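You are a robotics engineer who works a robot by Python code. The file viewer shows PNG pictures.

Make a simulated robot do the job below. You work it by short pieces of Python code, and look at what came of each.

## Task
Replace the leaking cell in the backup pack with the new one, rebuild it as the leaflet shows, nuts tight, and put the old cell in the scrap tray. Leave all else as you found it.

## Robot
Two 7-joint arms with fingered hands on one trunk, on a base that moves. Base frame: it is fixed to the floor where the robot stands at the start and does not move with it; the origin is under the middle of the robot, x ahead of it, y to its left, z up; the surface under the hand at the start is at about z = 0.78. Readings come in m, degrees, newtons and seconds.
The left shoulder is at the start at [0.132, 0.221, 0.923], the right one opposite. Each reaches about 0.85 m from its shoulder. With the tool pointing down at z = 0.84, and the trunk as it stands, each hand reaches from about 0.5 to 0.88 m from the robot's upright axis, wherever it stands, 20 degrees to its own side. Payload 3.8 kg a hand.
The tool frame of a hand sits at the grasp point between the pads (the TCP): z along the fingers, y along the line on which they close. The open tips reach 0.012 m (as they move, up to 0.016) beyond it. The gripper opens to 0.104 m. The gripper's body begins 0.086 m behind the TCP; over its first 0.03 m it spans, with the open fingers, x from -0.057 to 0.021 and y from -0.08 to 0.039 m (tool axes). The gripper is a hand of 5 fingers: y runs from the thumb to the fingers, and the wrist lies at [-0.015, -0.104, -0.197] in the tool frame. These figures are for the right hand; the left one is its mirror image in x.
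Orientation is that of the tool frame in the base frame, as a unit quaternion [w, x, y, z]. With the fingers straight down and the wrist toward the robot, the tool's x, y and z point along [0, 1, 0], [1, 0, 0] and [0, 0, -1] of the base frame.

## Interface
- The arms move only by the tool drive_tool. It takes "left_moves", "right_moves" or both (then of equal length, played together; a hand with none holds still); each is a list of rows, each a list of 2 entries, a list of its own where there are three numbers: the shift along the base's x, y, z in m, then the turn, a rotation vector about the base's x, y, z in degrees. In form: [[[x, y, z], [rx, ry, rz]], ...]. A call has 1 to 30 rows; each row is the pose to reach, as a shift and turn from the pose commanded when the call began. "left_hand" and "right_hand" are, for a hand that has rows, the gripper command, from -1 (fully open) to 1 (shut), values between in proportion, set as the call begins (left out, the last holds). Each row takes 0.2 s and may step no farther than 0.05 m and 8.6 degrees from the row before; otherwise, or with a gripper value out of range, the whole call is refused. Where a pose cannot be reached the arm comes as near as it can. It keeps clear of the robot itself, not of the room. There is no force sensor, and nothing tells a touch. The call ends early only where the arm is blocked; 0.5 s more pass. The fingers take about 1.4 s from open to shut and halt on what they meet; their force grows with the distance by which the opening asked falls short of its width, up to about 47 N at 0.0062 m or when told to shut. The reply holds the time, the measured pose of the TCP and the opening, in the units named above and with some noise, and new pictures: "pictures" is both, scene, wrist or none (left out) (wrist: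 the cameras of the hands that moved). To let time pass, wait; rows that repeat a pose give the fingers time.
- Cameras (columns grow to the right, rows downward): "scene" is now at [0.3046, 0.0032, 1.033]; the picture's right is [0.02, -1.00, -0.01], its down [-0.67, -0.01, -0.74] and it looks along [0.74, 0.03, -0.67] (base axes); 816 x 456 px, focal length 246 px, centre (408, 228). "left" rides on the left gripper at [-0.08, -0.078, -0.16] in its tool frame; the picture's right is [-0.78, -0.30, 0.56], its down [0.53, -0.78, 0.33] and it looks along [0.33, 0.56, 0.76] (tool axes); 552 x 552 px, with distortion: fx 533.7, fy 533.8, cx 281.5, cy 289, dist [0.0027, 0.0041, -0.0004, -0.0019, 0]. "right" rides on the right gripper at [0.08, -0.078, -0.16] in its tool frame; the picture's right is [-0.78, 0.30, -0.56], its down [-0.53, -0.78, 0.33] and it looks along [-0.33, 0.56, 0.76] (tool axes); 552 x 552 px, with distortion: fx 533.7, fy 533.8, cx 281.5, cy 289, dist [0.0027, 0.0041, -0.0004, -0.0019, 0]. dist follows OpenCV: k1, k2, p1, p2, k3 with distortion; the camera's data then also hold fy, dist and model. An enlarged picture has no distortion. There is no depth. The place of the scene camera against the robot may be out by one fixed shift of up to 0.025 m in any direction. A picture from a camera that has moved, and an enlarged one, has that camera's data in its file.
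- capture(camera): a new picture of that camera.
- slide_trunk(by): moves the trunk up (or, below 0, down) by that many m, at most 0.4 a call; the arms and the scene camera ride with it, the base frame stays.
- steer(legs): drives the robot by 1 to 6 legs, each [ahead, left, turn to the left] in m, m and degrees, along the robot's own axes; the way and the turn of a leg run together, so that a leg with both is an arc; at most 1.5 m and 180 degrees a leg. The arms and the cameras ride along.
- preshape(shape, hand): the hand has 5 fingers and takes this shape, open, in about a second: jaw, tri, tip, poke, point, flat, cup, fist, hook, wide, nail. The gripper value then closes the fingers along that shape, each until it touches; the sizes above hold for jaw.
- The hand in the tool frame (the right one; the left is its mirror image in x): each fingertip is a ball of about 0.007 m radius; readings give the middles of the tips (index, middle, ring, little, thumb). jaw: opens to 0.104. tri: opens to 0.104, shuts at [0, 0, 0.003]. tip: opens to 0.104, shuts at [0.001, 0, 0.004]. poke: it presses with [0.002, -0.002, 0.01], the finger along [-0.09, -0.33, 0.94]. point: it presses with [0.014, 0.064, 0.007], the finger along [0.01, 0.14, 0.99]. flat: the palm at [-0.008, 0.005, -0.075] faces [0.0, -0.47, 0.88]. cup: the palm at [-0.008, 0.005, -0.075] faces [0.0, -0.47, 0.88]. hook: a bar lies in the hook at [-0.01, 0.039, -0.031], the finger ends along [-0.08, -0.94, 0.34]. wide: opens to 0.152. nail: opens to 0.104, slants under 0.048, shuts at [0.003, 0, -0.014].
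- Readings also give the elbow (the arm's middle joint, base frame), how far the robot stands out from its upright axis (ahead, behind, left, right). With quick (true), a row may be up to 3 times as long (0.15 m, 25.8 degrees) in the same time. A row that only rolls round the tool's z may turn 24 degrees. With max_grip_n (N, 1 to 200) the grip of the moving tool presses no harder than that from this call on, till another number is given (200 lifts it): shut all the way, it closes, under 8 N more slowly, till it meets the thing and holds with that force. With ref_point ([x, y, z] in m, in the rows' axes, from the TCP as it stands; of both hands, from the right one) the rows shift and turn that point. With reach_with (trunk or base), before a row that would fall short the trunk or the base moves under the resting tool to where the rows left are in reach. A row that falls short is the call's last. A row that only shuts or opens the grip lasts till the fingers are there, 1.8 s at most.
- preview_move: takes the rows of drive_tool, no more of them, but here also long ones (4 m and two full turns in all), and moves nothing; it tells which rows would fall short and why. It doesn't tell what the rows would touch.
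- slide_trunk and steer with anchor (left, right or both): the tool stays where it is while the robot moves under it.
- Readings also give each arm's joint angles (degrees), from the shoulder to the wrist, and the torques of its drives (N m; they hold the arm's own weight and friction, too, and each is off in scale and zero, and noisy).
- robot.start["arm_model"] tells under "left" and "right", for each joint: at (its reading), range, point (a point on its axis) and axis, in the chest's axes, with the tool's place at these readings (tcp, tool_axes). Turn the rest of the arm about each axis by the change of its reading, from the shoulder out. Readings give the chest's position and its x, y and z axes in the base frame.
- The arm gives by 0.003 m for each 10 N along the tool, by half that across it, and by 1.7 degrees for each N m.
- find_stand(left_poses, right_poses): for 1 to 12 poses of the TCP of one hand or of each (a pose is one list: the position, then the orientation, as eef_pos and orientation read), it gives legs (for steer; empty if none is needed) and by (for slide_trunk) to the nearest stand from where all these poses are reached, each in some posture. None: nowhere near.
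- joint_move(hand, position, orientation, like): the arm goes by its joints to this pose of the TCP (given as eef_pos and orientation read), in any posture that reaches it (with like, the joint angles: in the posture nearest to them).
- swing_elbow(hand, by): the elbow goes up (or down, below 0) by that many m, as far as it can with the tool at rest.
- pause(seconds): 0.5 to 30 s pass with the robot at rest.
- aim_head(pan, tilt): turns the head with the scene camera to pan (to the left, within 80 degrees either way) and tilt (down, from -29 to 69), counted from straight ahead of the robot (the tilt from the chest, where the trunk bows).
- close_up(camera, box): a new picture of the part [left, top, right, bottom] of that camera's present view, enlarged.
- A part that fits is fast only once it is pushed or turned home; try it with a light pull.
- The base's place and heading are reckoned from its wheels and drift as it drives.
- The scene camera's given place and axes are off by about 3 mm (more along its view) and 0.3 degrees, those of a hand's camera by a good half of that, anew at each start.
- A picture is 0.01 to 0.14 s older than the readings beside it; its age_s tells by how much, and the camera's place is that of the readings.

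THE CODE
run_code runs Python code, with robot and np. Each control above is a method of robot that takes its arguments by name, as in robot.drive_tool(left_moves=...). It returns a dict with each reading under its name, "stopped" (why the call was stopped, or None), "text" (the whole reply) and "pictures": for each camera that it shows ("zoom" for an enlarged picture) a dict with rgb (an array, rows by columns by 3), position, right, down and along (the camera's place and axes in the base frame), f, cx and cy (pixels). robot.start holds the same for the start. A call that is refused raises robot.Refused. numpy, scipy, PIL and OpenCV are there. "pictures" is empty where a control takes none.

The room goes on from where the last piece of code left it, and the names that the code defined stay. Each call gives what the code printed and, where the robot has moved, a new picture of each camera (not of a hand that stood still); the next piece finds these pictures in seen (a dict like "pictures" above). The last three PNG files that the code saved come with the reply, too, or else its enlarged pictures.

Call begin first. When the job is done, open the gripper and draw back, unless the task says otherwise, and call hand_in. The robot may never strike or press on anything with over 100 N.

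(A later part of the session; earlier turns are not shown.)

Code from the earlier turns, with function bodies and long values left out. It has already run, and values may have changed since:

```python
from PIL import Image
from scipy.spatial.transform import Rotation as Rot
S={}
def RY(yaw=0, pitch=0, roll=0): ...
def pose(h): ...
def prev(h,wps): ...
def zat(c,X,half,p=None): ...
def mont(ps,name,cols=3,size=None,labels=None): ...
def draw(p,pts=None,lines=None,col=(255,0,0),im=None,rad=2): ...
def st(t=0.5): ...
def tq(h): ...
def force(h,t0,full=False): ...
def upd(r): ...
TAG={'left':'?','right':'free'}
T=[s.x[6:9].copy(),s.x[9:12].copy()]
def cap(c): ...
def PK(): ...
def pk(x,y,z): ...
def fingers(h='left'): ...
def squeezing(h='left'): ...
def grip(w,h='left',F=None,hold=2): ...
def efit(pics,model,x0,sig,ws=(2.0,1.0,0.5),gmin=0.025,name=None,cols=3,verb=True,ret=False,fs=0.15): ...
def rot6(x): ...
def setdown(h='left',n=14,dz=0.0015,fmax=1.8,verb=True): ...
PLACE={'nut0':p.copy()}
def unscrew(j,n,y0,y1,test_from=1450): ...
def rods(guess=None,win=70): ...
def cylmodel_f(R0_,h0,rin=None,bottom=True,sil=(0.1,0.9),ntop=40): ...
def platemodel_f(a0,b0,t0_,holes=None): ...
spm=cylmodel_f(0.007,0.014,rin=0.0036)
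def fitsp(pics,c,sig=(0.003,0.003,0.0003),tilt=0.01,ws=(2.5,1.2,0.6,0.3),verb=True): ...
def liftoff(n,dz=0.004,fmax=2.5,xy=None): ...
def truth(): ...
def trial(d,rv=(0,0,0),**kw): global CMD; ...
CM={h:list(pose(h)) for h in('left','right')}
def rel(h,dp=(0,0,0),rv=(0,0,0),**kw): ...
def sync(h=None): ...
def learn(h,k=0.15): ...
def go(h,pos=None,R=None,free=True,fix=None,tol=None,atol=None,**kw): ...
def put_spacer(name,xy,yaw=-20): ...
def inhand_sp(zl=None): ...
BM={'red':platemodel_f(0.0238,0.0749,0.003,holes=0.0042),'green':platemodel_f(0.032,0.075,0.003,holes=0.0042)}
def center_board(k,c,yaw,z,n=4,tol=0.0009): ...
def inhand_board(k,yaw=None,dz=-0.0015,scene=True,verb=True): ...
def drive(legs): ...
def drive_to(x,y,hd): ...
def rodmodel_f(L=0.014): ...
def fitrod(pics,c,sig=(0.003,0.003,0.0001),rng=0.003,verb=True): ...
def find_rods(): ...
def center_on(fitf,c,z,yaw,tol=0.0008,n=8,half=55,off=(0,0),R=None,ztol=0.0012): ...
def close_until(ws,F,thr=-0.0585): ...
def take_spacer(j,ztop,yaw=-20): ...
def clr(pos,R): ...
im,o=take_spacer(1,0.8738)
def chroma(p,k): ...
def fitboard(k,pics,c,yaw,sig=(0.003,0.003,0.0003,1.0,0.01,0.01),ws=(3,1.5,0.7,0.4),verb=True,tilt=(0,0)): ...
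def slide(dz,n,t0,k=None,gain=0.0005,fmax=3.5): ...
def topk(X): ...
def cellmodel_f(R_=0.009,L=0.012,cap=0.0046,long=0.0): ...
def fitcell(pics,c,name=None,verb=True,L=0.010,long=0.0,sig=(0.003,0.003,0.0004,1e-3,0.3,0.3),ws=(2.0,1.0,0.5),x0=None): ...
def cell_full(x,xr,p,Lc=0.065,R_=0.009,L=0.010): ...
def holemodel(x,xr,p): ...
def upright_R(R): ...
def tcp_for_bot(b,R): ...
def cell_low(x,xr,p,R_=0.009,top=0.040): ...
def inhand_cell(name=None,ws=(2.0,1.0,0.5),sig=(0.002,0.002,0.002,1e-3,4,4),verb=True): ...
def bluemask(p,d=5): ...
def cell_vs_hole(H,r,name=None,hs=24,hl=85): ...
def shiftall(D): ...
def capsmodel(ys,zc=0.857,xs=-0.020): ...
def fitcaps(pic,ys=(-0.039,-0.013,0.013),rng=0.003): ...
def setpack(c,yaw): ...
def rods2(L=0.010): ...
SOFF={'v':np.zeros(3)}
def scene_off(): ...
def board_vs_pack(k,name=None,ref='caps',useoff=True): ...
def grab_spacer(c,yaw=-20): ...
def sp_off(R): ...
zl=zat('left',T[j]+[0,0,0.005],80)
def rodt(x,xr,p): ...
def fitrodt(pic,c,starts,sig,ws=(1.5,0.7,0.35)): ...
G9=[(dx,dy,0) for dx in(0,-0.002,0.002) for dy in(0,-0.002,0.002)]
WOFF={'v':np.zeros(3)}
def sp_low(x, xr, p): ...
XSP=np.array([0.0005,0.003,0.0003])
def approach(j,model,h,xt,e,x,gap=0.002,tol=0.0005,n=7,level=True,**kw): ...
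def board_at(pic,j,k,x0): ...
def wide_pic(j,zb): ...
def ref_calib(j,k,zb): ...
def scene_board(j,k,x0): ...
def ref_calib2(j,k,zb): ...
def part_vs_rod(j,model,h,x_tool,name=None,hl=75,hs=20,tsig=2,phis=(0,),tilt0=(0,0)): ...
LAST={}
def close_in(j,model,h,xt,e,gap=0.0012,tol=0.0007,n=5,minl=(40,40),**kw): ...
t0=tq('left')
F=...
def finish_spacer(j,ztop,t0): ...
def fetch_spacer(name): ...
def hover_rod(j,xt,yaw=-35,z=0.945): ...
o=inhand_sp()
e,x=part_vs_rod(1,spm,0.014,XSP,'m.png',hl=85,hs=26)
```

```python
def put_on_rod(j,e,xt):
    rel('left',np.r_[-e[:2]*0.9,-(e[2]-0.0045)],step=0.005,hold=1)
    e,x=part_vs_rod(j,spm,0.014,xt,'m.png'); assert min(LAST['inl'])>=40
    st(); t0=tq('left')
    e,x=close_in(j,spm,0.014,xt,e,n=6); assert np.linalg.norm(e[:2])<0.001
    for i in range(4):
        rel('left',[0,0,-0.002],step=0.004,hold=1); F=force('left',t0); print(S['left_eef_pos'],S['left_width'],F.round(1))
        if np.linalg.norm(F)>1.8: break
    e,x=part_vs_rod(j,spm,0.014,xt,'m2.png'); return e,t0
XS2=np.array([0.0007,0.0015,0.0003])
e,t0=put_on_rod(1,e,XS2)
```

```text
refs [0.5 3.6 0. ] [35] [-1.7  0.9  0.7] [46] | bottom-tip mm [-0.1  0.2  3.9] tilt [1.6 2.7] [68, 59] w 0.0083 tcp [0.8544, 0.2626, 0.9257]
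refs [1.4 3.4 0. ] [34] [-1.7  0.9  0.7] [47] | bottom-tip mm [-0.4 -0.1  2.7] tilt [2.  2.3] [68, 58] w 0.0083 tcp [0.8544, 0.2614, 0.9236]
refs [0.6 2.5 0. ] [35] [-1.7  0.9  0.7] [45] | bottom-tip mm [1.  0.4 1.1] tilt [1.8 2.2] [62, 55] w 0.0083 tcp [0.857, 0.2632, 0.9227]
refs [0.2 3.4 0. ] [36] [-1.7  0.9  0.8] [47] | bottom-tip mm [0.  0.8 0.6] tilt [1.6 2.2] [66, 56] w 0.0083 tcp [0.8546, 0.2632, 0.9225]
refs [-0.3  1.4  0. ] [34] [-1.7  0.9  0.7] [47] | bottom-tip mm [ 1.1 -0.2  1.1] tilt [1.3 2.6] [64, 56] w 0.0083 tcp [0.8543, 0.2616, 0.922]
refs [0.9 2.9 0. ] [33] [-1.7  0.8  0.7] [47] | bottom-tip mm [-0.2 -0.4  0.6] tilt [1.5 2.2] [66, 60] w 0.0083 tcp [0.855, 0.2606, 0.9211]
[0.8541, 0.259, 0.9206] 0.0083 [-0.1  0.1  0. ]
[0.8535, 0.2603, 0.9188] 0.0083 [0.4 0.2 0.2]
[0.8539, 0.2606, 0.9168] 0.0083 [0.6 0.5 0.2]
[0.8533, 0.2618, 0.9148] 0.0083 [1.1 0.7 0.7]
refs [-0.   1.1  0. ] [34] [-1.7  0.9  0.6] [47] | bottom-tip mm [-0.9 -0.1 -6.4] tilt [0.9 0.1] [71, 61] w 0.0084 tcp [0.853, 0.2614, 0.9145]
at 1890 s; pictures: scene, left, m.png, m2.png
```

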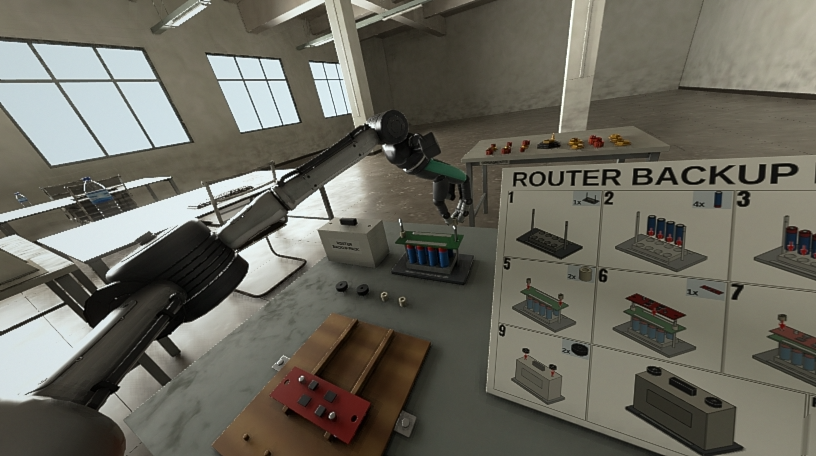

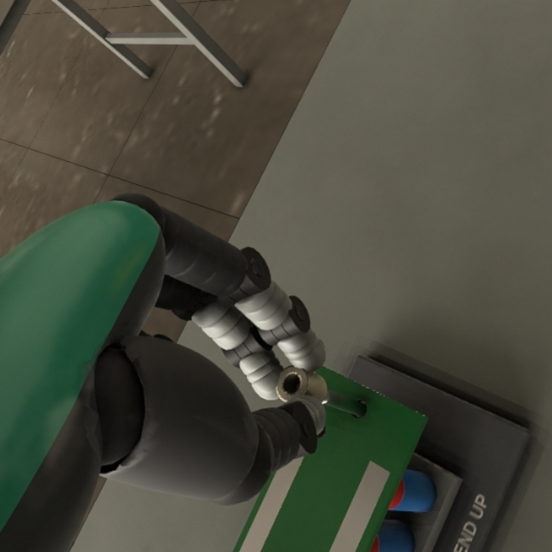

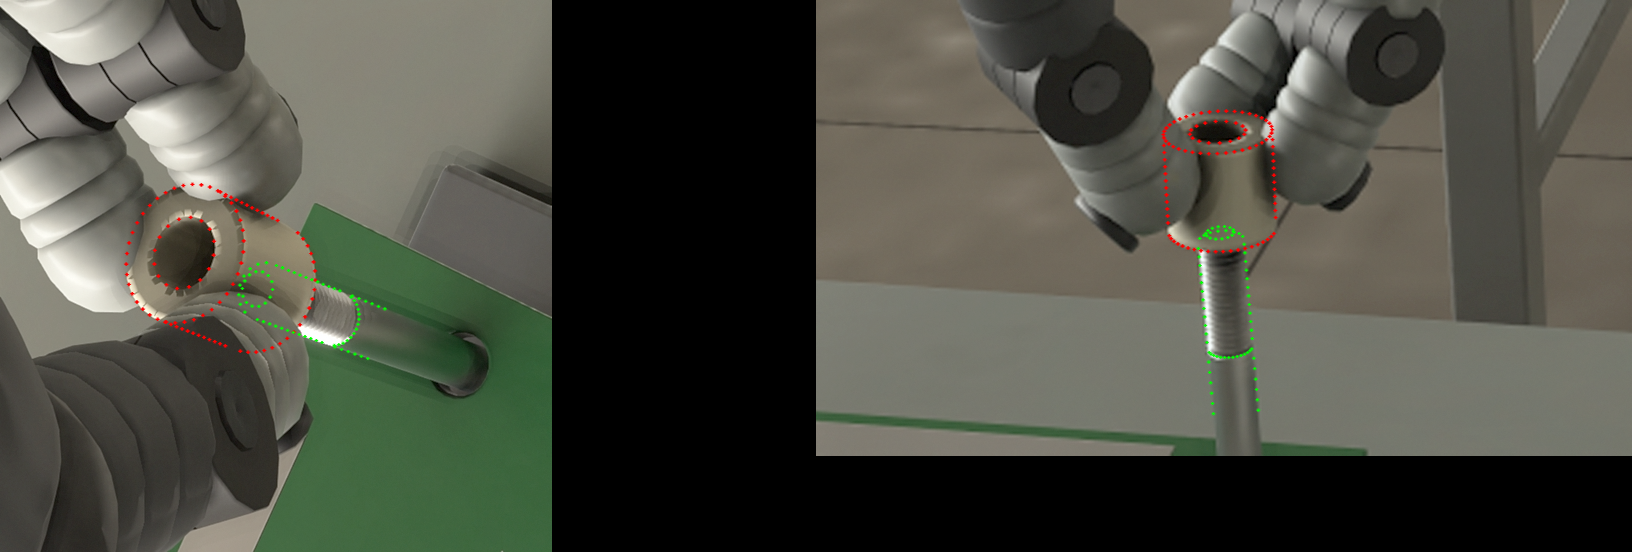

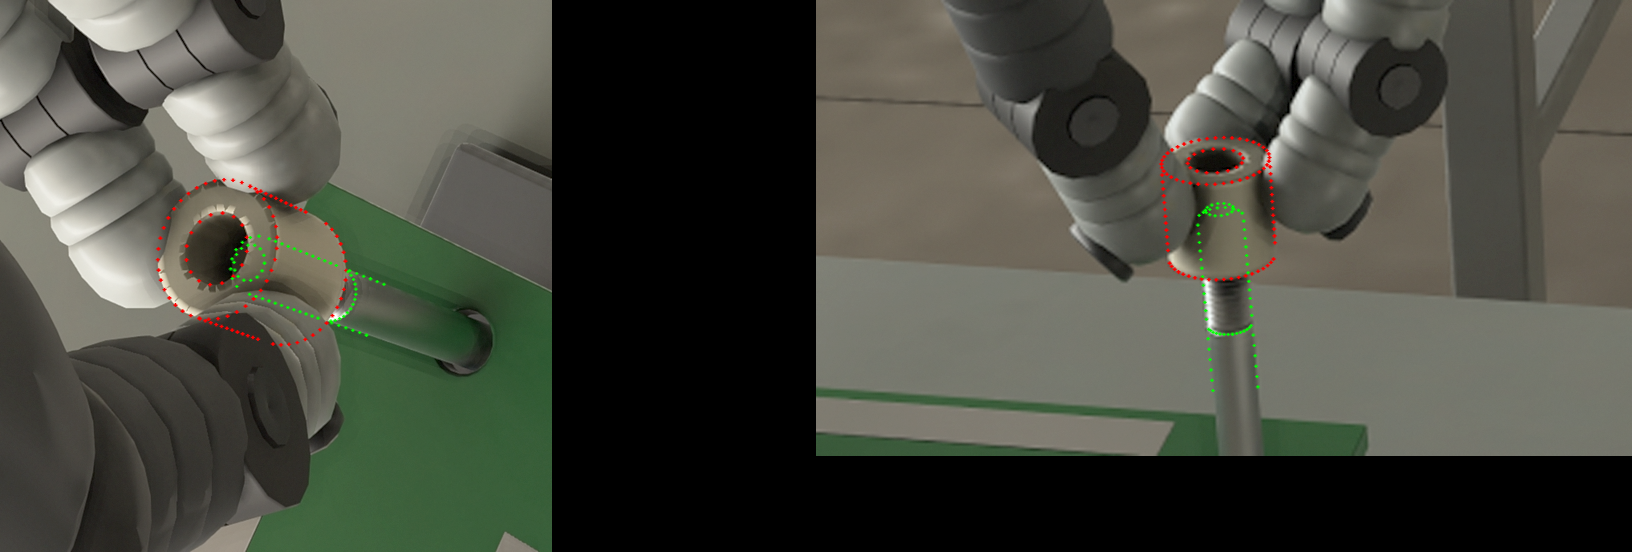

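```python
rel('left',[0.0007,0.0003,0],hold=1)
mont(finish_spacer(1,0.8738,t0),'m.png',cols=2)
go('left',[0.76,0.35,0.97],RY(2),step=0.02); grip(0.062,F=6)
drive_to(-0.005,0.05,-0.7)
upd(robot.aim_head(pan=0,tilt=10))
p=cap('scene'); 
a=zat('scene',[0.69,0.035,0.92],85); b=zat('scene',[0.69,-0.17,0.92],85)
mont([a,b],'m2.png',cols=2)
upd(robot.aim_head(pan=30,tilt=10))
```

```text
[0.854, 0.2619, 0.9112] 0.007 [-0.2 -0.3 -0.2] 
    [0.8534, 0.2611, 0.9057] 0.007 [-0.3  0.2 -0.2] 
    [0.8547, 0.2617, 0.9019] 0.0069 [-0.  -0.  -0.3] 
    [0.8549, 0.2626, 0.8972] 0.0069 [ 0.6  0.  -0.6] 
    [0.855, 0.2619, 0.8917] 0.008 [-0.4  0.6 -0. ] 
    [0.8548, 0.2634, 0.8864] 0.008 [-0.7  0.3 -0.1] 
    [0.8548, 0.2622, 0.8831] 0.0088 [-0.9  0.1  0.1] 
    [0.8553, 0.2625, 0.877] 0.0091 [-1.2  0.4  0.3] 
    [0.8555, 0.263, 0.8779] [-0.1 -0.7 -0.1]
    [0.8547, 0.2619, 0.876] [-0.7  0.3  0.2]
    [0.8534, 0.2616, 0.8749] [ 0.4  0.3 -0. ]
False
[0.8534 0.2616 0.8749]
fit [ 0.8557  0.2582  0.8732  0.     -0.0001  0.0002] inliers [75] of [100]
base [-0.0019  0.0521 -1.1   ]
at 1914 s; pictures: scene, right, left, m.png, m2.png
```

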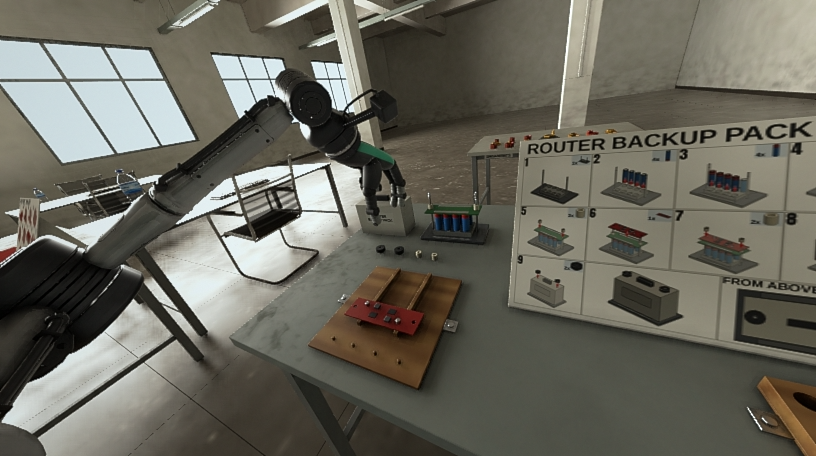

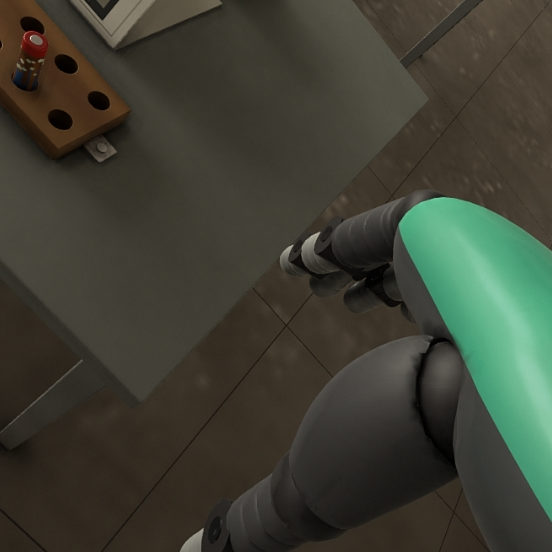

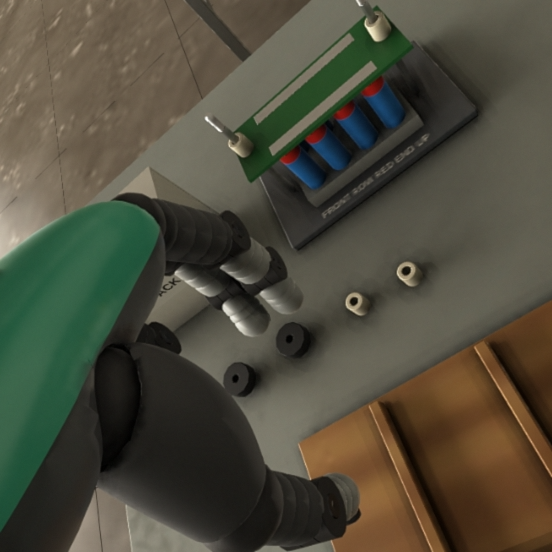

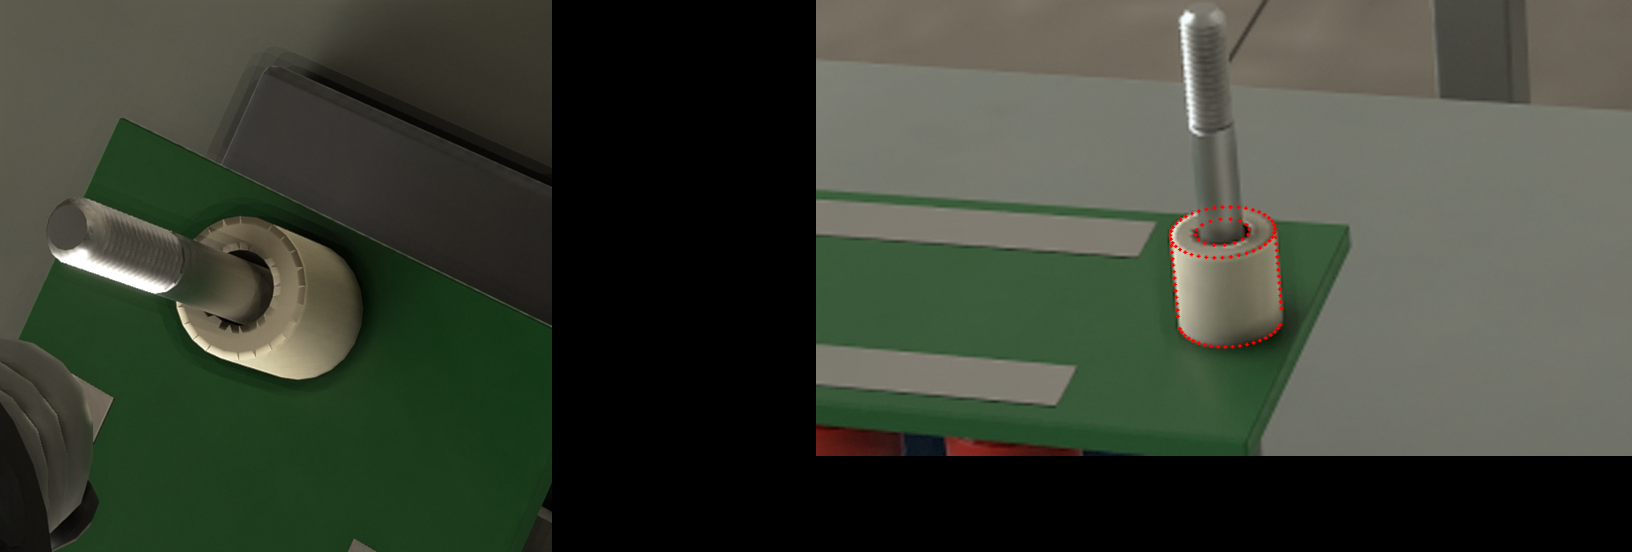

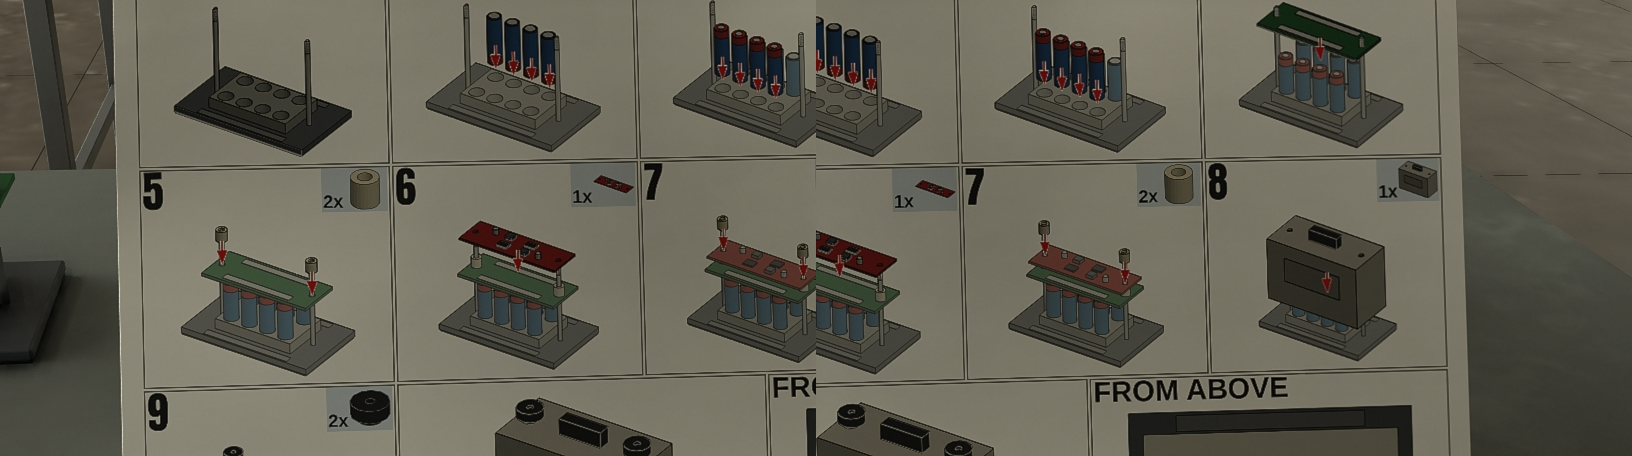

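```python
c=PLACE['red'][:3].copy(); yaw=PLACE['red'][3]
print(prev('left',[([c[0],c[1],0.86],RY(yaw)),([c[0],c[1],0.8015],RY(yaw))]))
go('left',[c[0],c[1],0.86],RY(yaw),step=0.02)
zl=zat('left',c+[0,-0.025,0],170); o=fitboard('red',[zl],c,yaw,sig=(0.006,0.006,0.0003,2,0.01,0.01),ws=(6,3,1.5,0.7,0.4)); assert o[2][0]>=45
im=o[1][0]
c=o[0][:3].copy(); c[2]=0.8005; yaw=o[0][3]
go('left',[c[0],c[1],0.817],RY(yaw),step=0.008)
st(); t0=tq('left'); go('left',[c[0],c[1],0.8015],RY(yaw),step=0.004); F=force('left',t0); print(F.round(1)); assert np.linalg.norm(F)<2.5
c,yaw,o=center_board('red',c,yaw,0.8015); print(force('left',t0).round(1))
t0=tq('left'); grip(0.056,F=6,hold=1); print(close_until((0.049,0.043),6)); grip(0.039,F=6); st(); print(S['left_width'],fingers(),squeezing(),force('left',t0).round(1))
o=inhand_board('red'); mont([im,o[1][0],zat('scene',c,60)],'m.png',cols=3,size=660)
```

```text
every row is in reach
left fingertips at the last pose, as now bent (base frame): [[0.539, 0.343, 0.797], [0.539, 0.36, 0.797], [0.493, 0.376, 0.857], [0.491, 0.387, 0.862], [0.462, 0.35, 0.798]]
fit [ 0.4999  0.3499  0.8006  1.5534 -0.     -0.0007] inliers [37] of [116]
Traceback (most recent call last):
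  File "code158", line 4, in <module>
    zl=zat('left',c+[0,-0.025,0],170); o=fitboard('red',[zl],c,yaw,sig=(0.006,0.006,0.0003,2,0.01,0.01),ws=(6,3,1.5,0.7,0.4)); assert o[2][0]>=45
                                                                                                                                      ^^^^^^^^^^^
AssertionError
at 1917 s; pictures: scene, left, 3320_zoom.png
```

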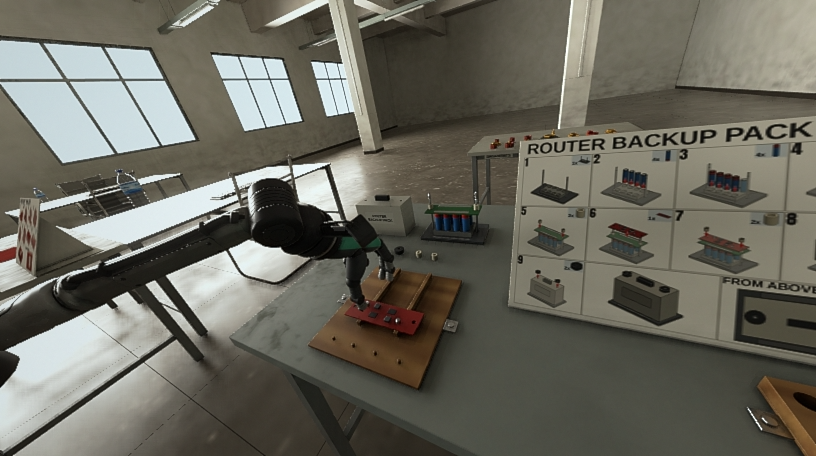

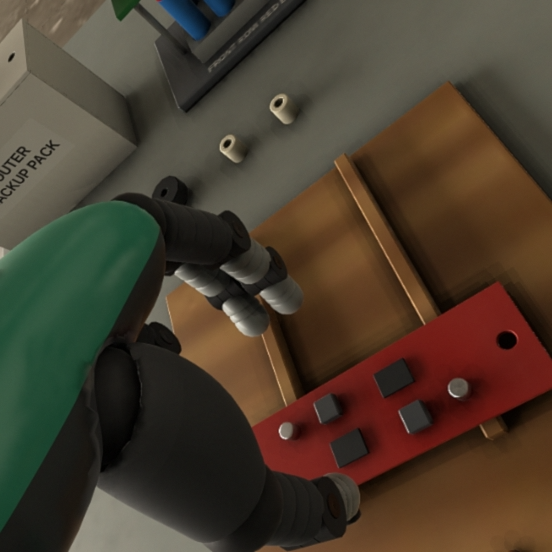

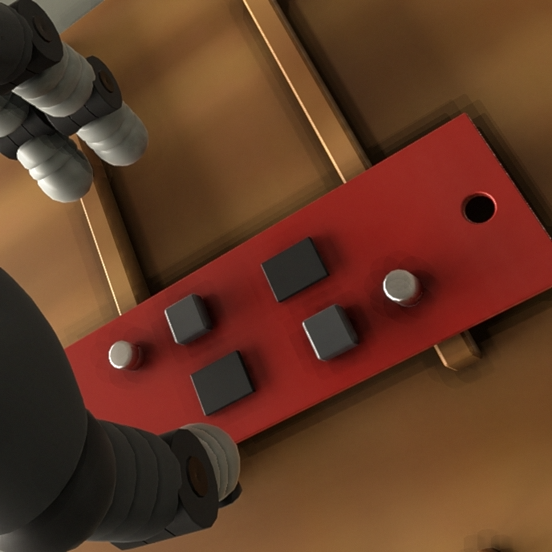

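```python
o2=efit([zl],BM['red'],o[0],(0.002,0.002,0.0003,1,0.01,0.01),ws=(1.5,0.7,0.4),ret=True)
mont([o[1][0],o2[1][0]],'m.png',cols=2)
```

```text
fit [ 0.5     0.3496  0.8011  1.7256 -0.0002 -0.0009] inliers [65] of [116]
at 1917 s; pictures: m.png
```

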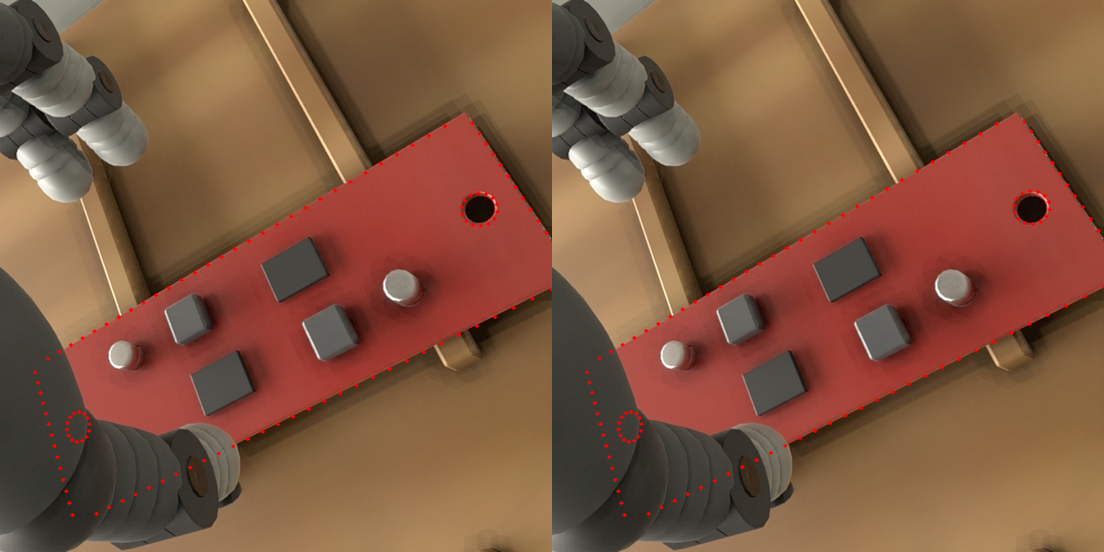

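```python
c=o2[0][:3].copy(); c[2]=0.8005; yaw=o2[0][3]
go('left',[c[0],c[1],0.817],RY(yaw),step=0.008)
st(); t0=tq('left'); go('left',[c[0],c[1],0.8015],RY(yaw),step=0.004); F=force('left',t0); print(F.round(1)); assert np.linalg.norm(F)<2.5
c,yaw,o=center_board('red',c,yaw,0.8015); print(force('left',t0).round(1))
t0=tq('left'); grip(0.056,F=6,hold=1); print(close_until((0.049,0.043),6)); grip(0.039,F=6); st(); print(S['left_width'],fingers(),squeezing(),force('left',t0).round(1))
o=inhand_board('red'); mont([o[1][0],zat('scene',c,60)],'m.png',cols=2)
```

```text
[-0.4  0.2  0.4]
   e [-1.9 -0.2 -0.1] yaw 1.25 [ 1.8 -0.2  0.2] [53]
   e [ 2.1 -0.1  0. ] yaw 1.49 [ 1.3 -0.1  0.1] [53]
   e [ 2.2 -0.1  0. ] yaw 1.44 [ 1.3 -0.1  0.1] [51]
   e [ 0.5 -1.1 -0.1] yaw 1.43 [ 1.3 -0.1  0.1] [48]
[ 0.3  0.1 -0.4]
   close 0.049 0.0494 [[-0.0091, 0.0315, 0.0037], [0.0089, 0.0323, 0.0045], [0.0002, -0.0322, 0.0033]] -0.0552
   close 0.043 0.0442 [[-0.0095, 0.0285, 0.0043], [0.0079, 0.0291, 0.0042], [0.0003, -0.0293, 0.0025]] -0.0651
True
0.044 [[-0.0095, 0.0285, 0.0043], [0.0079, 0.0291, 0.0042], [0.0003, -0.0293, 0.0025]] -0.0654 [ 0.1  0.  -0.1]
in hand [-1.  -0.5  1.5] yaw 1.0 tilt [ 0.3 -1.7] [48]
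at 1929 s; pictures: scene, left, m.png
```

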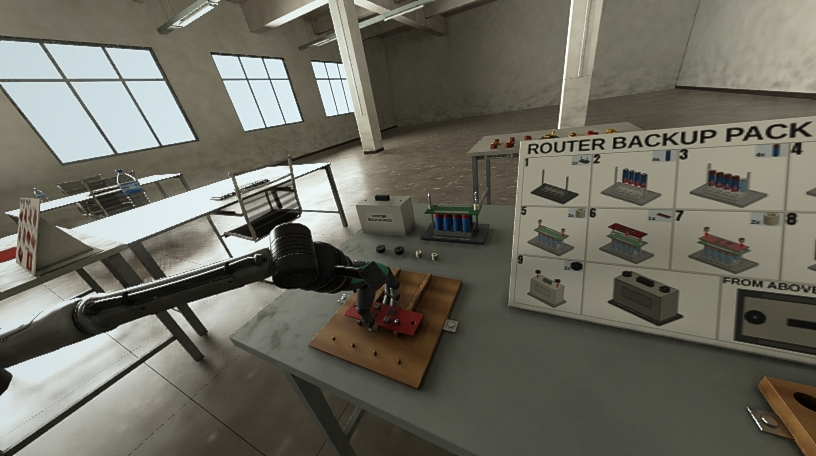

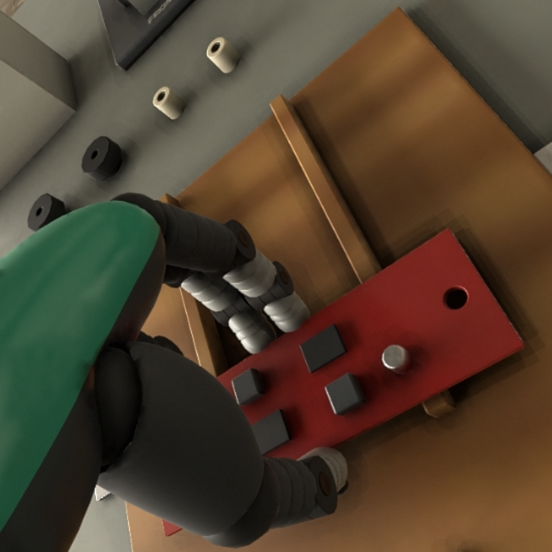

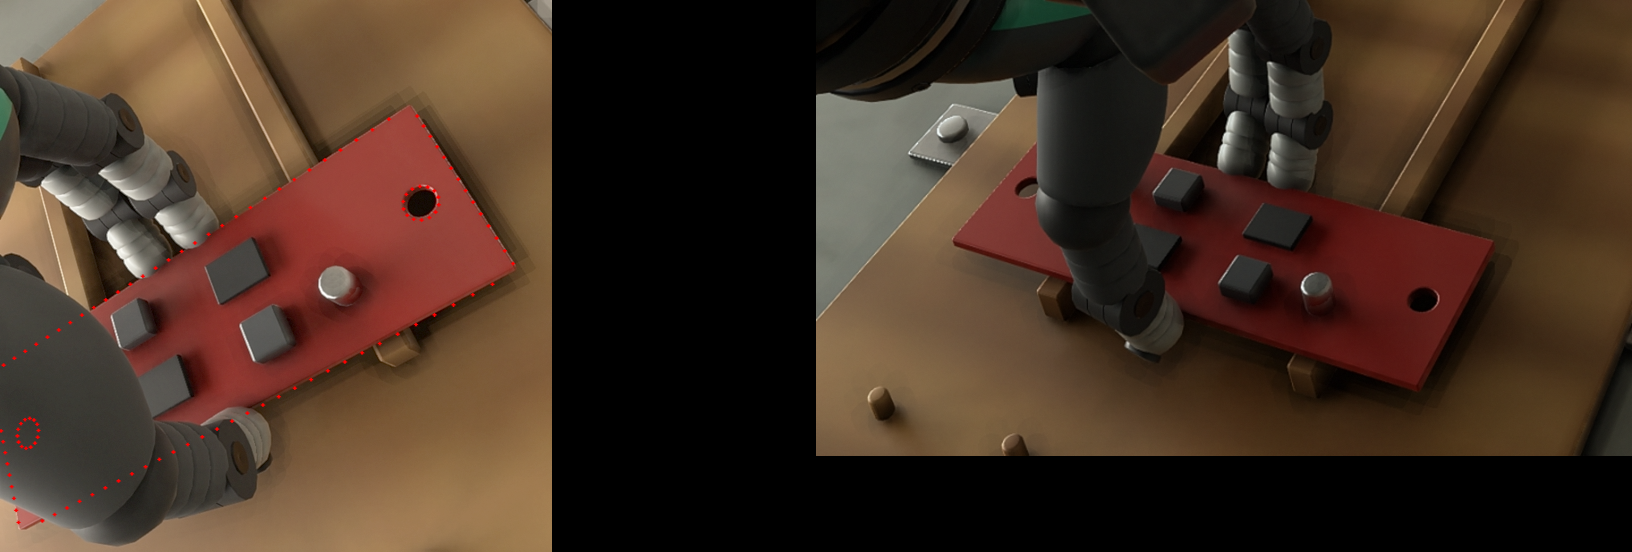

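```python
rel('left',[0,0,0.012],step=0.004); st(); o=inhand_board('red'); print(S['left_width'],squeezing())
rel('left',[0,0,0.05],step=0.007); rel('left',[0.12,-0.025,0.082],step=0.008); st(); o=inhand_board('red'); print(S['left_width'],squeezing())
drive_to(0.153,0.05,-0.7); o=inhand_board('red'); print(S['left_width'],squeezing(),pose('left')[0])
c_,y_=PK()
go('left',[0.785,c_[1],0.945],RY(y_),step=0.007); o=inhand_board('red')
zl=zat('left',T[1]-[0,0,0.005],60); a=fitrodt(zl,T[1],[(dx,dy,0) for dx in(-0.005,-0.0025,0,0.0025,0.005) for dy in(-0.005,-0.0025,0,0.0025,0.005)],(0.003,0.003,1e-5)); print(a[0][:3]-T[1],a[2])
ims=[a[1][0]]
for j in(0,1):
    zs=zat('scene',T[j]-[0,0,0.005],14); b=fitrodt(zs,T[j]+(a[0][:3]-T[1]),[(0,dy,dz) for dy in(-0.004,-0.002,0,0.002,0.004) for dz in(-0.002,0,0.002)],(0.0002,0.003,0.003)); print(b[0][:3]-T[j],b[2]); ims.append(b[1][0])
mont(ims,'m.png',cols=3,size=600)
```

```text
in hand [ 0.6 -1.2  2.7] yaw 0.6 tilt [-2.7 -0.1] [46]
0.0436 -0.0654
in hand [ 1.5 -0.1  2.3] yaw 1.0 tilt [-0.4  0.7] [58]
0.0433 -0.0659
base [ 0.1565  0.0526 -0.4   ]
in hand [ 0.9 -1.4  1. ] yaw 2.0 tilt [1.  2.2] [59]
0.0436 -0.0659 [0.7776 0.3274 0.9447]
in hand [-0.6 -0.7  1.6] yaw 3.6 tilt [0.7 2.5] [57]
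[ 0.0001 -0.0005 -0.    ] [67]
[0.0001 0.0016 0.0034] [31]
[ 0.0001  0.0006 -0.0001] [63]
at 1942 s; pictures: scene, right, left, m.png
```

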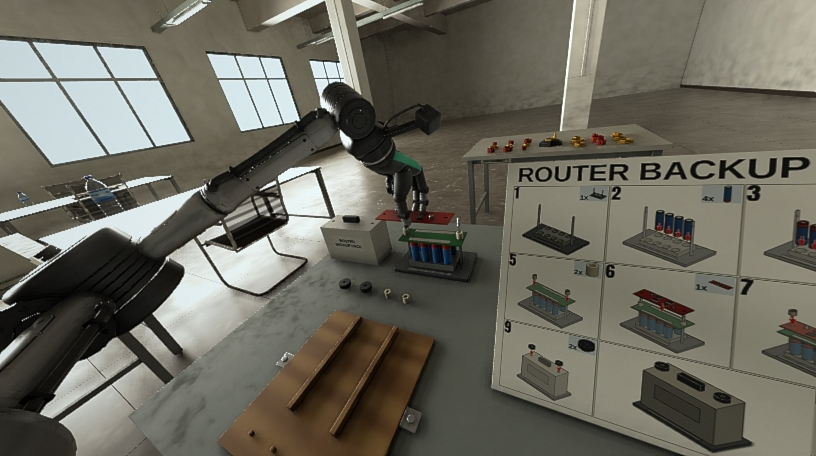

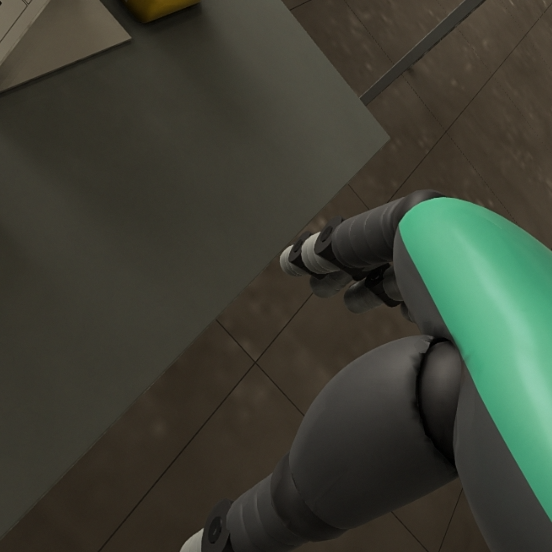

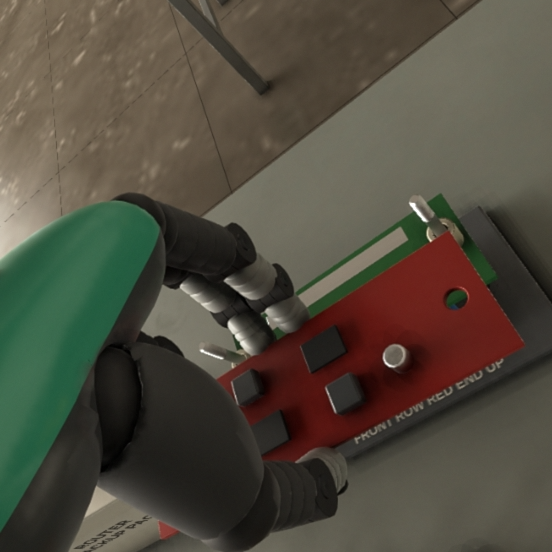

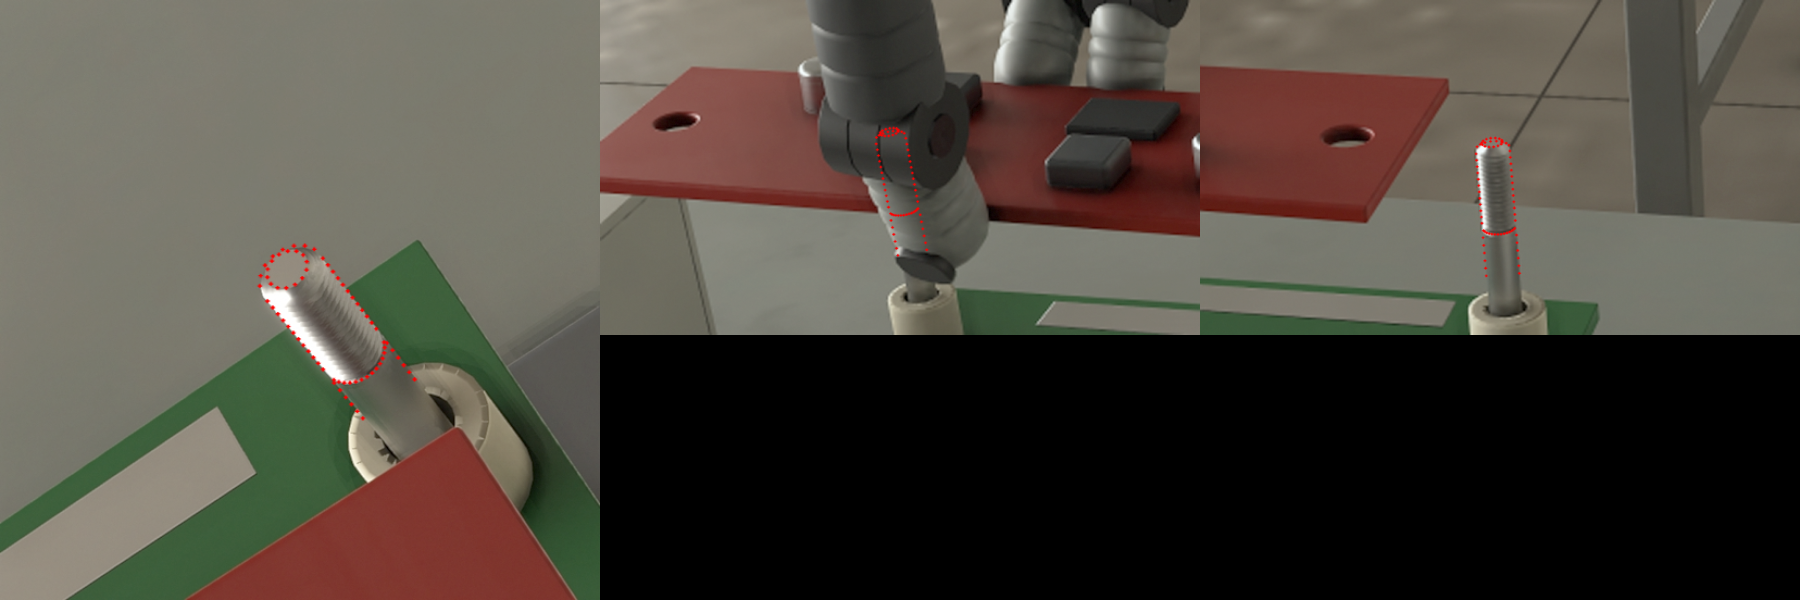

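```python
for j in(0,1):
    zl=zat('left',T[j]-[0,0,0.005],50); a=fitrodt(zl,T[j],G9,(0.003,0.003,1e-5)); print(a[0][:3]-T[j],a[2]); assert a[2][0]>=45; T[j][:2]=a[0][:2]
print(np.linalg.norm(T[0]-T[1]),PK()); c_,y_=PK(); setpack(c_,y_)
zw=zat('left',pk(0,-0.03,0.86),130); h,o=board_at(zw,1,'green',np.r_[c_[:2],0.8602,y_]); print('green hole - rod',(h-T[1])*1000,o[0],o[2]); GREF=dict(h=h.copy(),x=o[0].copy()); im=o[1][0]
go('left',[c_[0],c_[1],0.938],RY(y_,2.3,-0.5),step=0.007); st()
def rods2t(x,xr,p):
    out=[]
    for s in(1,-1):
        v=rot6(x).apply([0,0.065*s,0]); vr=rot6(xr).apply([0,0.065*s,0]); out.append(rodt(np.r_[x[:3]+v,0,0,0],np.r_[xr[:3]+vr,0,0,0],p))
    return np.vstack([o[0] for o in out]),np.vstack([o[1] for o in out])
def scene_off():
    c,yaw=PK(); zs=zat('scene',c-[0,0,0.008],40); best=None
    for d in [(0,dy,dz) for dy in(0,0.002,-0.002) for dz in(0,0.0015,-0.0015)]:
        o=efit([zs],rods2t,[*(c+SOFF['v']+d),yaw,0,0],(0.0003,0.004,0.004,0.05,0.2,1e-3),ws=(1.5,0.8,0.4),ret=True,verb=False)
        if best is None or o[2][0]>best[2][0]: best=o
    SOFF['v']=best[0][:3]-c; print('scene offset',(SOFF['v']*1000).round(1),best[0][3:].round(2),best[2]); return best
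SOFF['v']=np.array([0,0.001,0]); os_=scene_off()
def board_vs_pack(k,name=None):
    st(); p,R=pose('left'); c,yaw=PK()
    ob=inhand_board(k); xb=ob[0]
    zl=zat('left',xb[:3]+Rot.from_euler('z',yaw,degrees=True).apply([0,-0.025,-0.01]),200)
    zw=zat('left',pk(-0.02,-0.03,0.86),130); h,og=board_at(zw,1,'green',GREF['x']); d=h-GREF['h']; d[2]=0
    print('   green ref',(d*1000).round(1),og[0][3].round(2),og[2]); assert np.linalg.norm(d)<0.005
    zl['position']=np.array(zl['position'])-d
    zs=zat('scene',np.r_[c[:2],xb[2]],46); zs['position']=np.array(zs['position'])-SOFF['v']
    o=fitboard(k,[zl,zs],xb[:3]-d,xb[3],sig=(0.003,0.003,0.003,2,3,3),tilt=xb[4:6],verb=False); x=o[0]
    hs=[x[:3]+rot6(x).apply([0,0.065*s,0]) for s in(1,-1)]
    print('board-pack mm',((x[:3]-c)*1000).round(1),'dyaw',(x[3]-yaw).round(2),'tilt',x[4:6].round(1),o[2],'holes-tips',[((hs[j]-T[j])*1000).round(1).tolist() for j in(0,1)])
    if name: mont([draw(z_,np.array(T),im=im,col=(255,255,0)) for z_,im in zip((zl,zs),o[1])]+[og[1][0]],name,cols=3,size=660)
    return x-np.r_[c,yaw,0,0]
e=board_vs_pack('red','m.png'); mont([im,os_[1][0]],'r.png',cols=2)
```

```text
[ 0.     -0.0007 -0.    ] [68]
[ 0.0001 -0.0005 -0.    ] [65]
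0.12987823034009488 (array([0.8518, 0.3227, 0.9073]), np.float64(3.56931827808945))
green hole - rod [ -1.4035  -0.252  -47.0999] [ 0.8506  0.3225  0.8602  3.4192 -0.     -0.    ] [35]
scene offset [-1.2  0.9  0.8] [3.68 0.26 0.  ] [119]
in hand [ 2.1 -1.6  2.3] yaw 4.1 tilt [-0.7 -2.1] [58]
   green ref [-0.6  1.9  0. ] 3.23 [32]
board-pack mm [ 0.6 -0.6 29.7] dyaw 0.73 tilt [-0.  -2.6] [57, 98] holes-tips [[-0.3, -0.6, 29.4], [1.4, -0.5, 30.0]]
at 1946 s; pictures: scene, left, m.png, r.png
```

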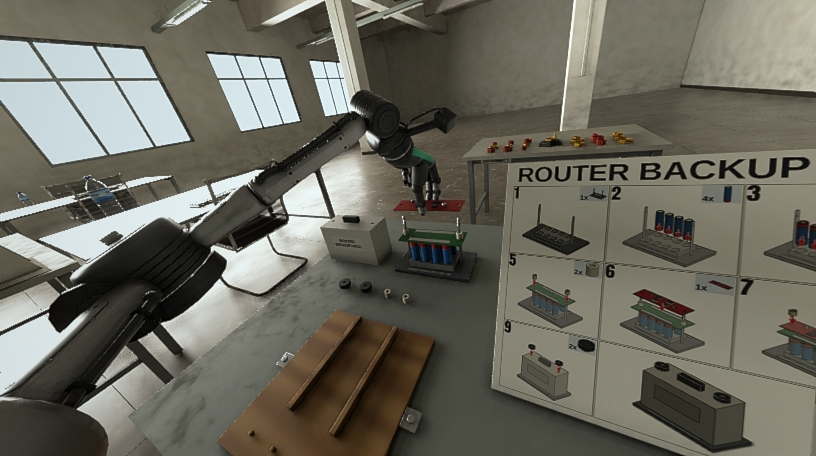

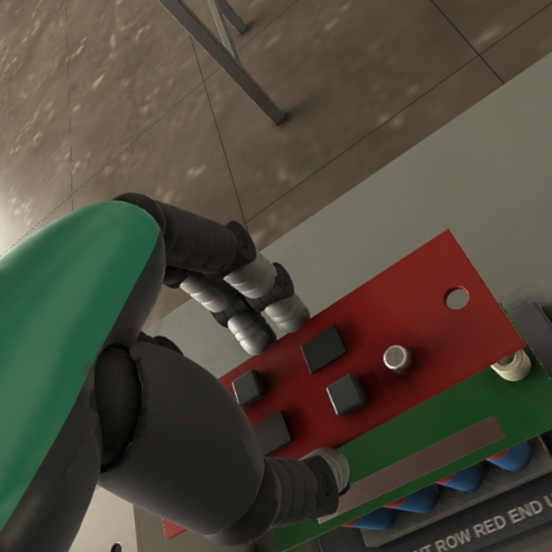

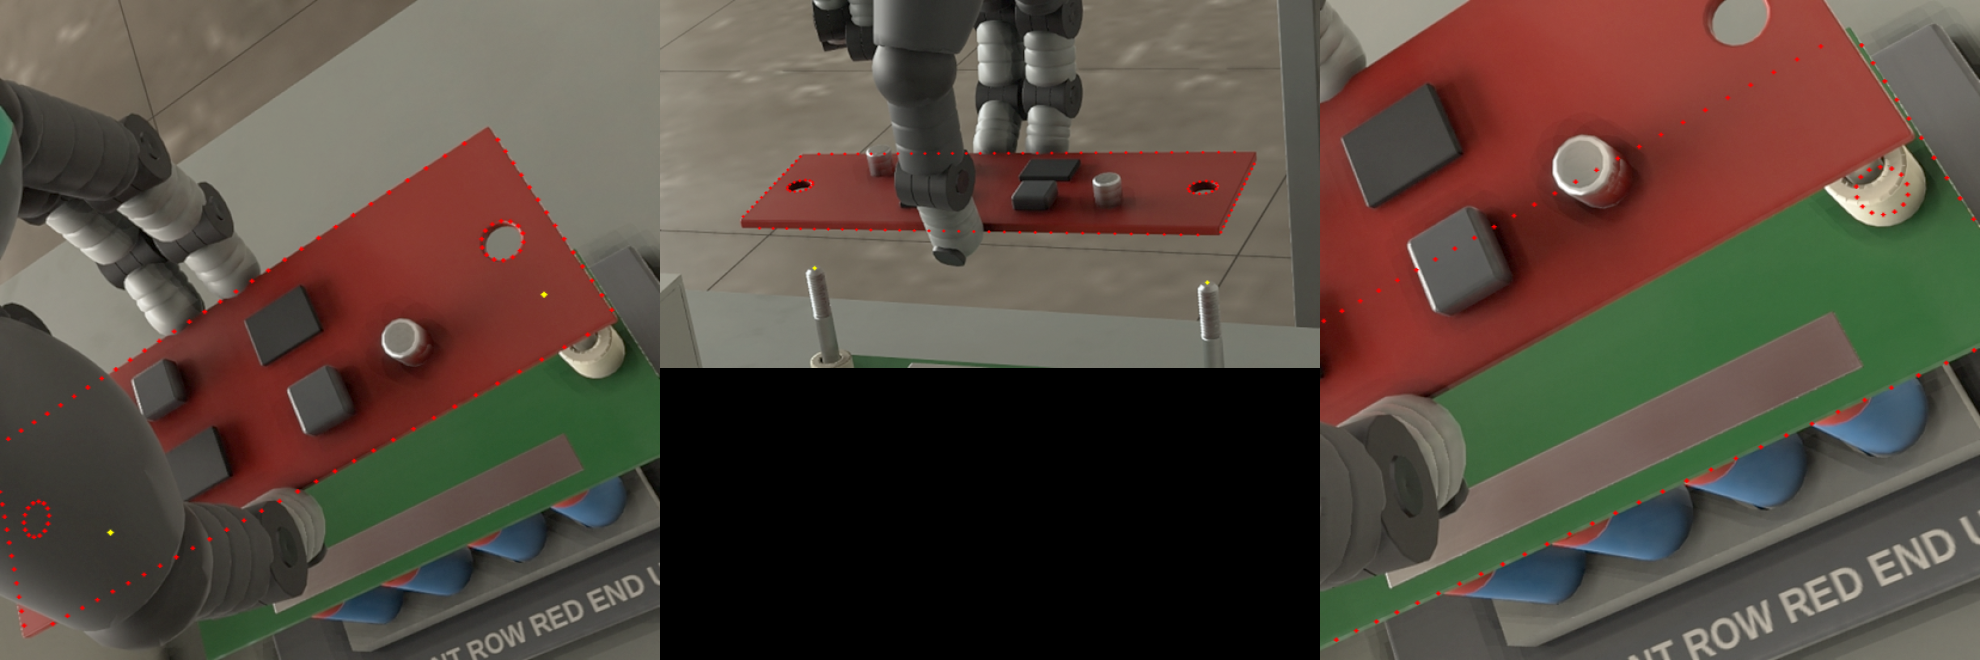

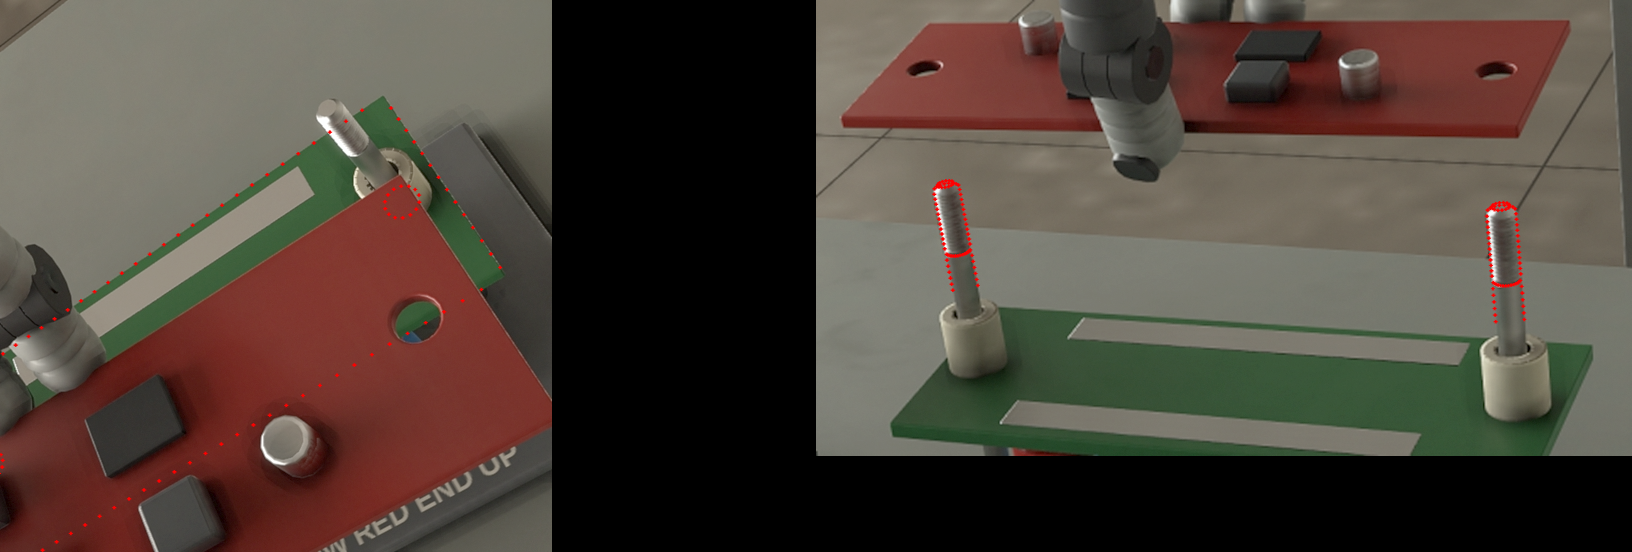

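```python
rel('left',[-e[0],-e[1],-(e[2]-0.0075)],rv=[-e[4],-e[5]*0.9,-e[3]*0.8],step=0.005,hold=1)
e=board_vs_pack('red','m.png')
for i in range(4):
    assert np.linalg.norm(e[:2])<0.004 and e[2]>0.004
    if np.linalg.norm(e[:2])<0.0007 and abs(e[3])<0.4 and abs(e[4])<0.7: break
    rel('left',[-e[0]*0.7,-e[1]*0.7,-(e[2]-0.006)*0.7],rv=[-e[4]*0.7,0,-e[3]*0.7],step=0.004,hold=1)
    e=board_vs_pack('red','m.png')
Image.fromarray(np.asarray(zat('left',T[1],45)['rgb'])).save('r.png')
```

```text
in hand [-0.6 -0.5  2. ] yaw 2.9 tilt [-0.7  0.2] [58]
   green ref [0.6 1.3 0. ] 3.46 [30]
board-pack mm [-2.3 -0.2  6.1] dyaw -0.68 tilt [-0.1 -0.1] [53, 96] holes-tips [[-1.5, -0.2, 6.0], [-3.1, -0.3, 6.2]]
in hand [ 1.  -1.7  1.4] yaw 3.3 tilt [-0.7  0.3] [58]
   green ref [0.5 1.5 0. ] 3.31 [31]
board-pack mm [-0.1 -0.6  5.6] dyaw -0.11 tilt [-0.1 -0. ] [58, 95] holes-tips [[0.0, -0.6, 5.5], [-0.2, -0.7, 5.7]]
at 1949 s; pictures: scene, left, m.png, r.png
```

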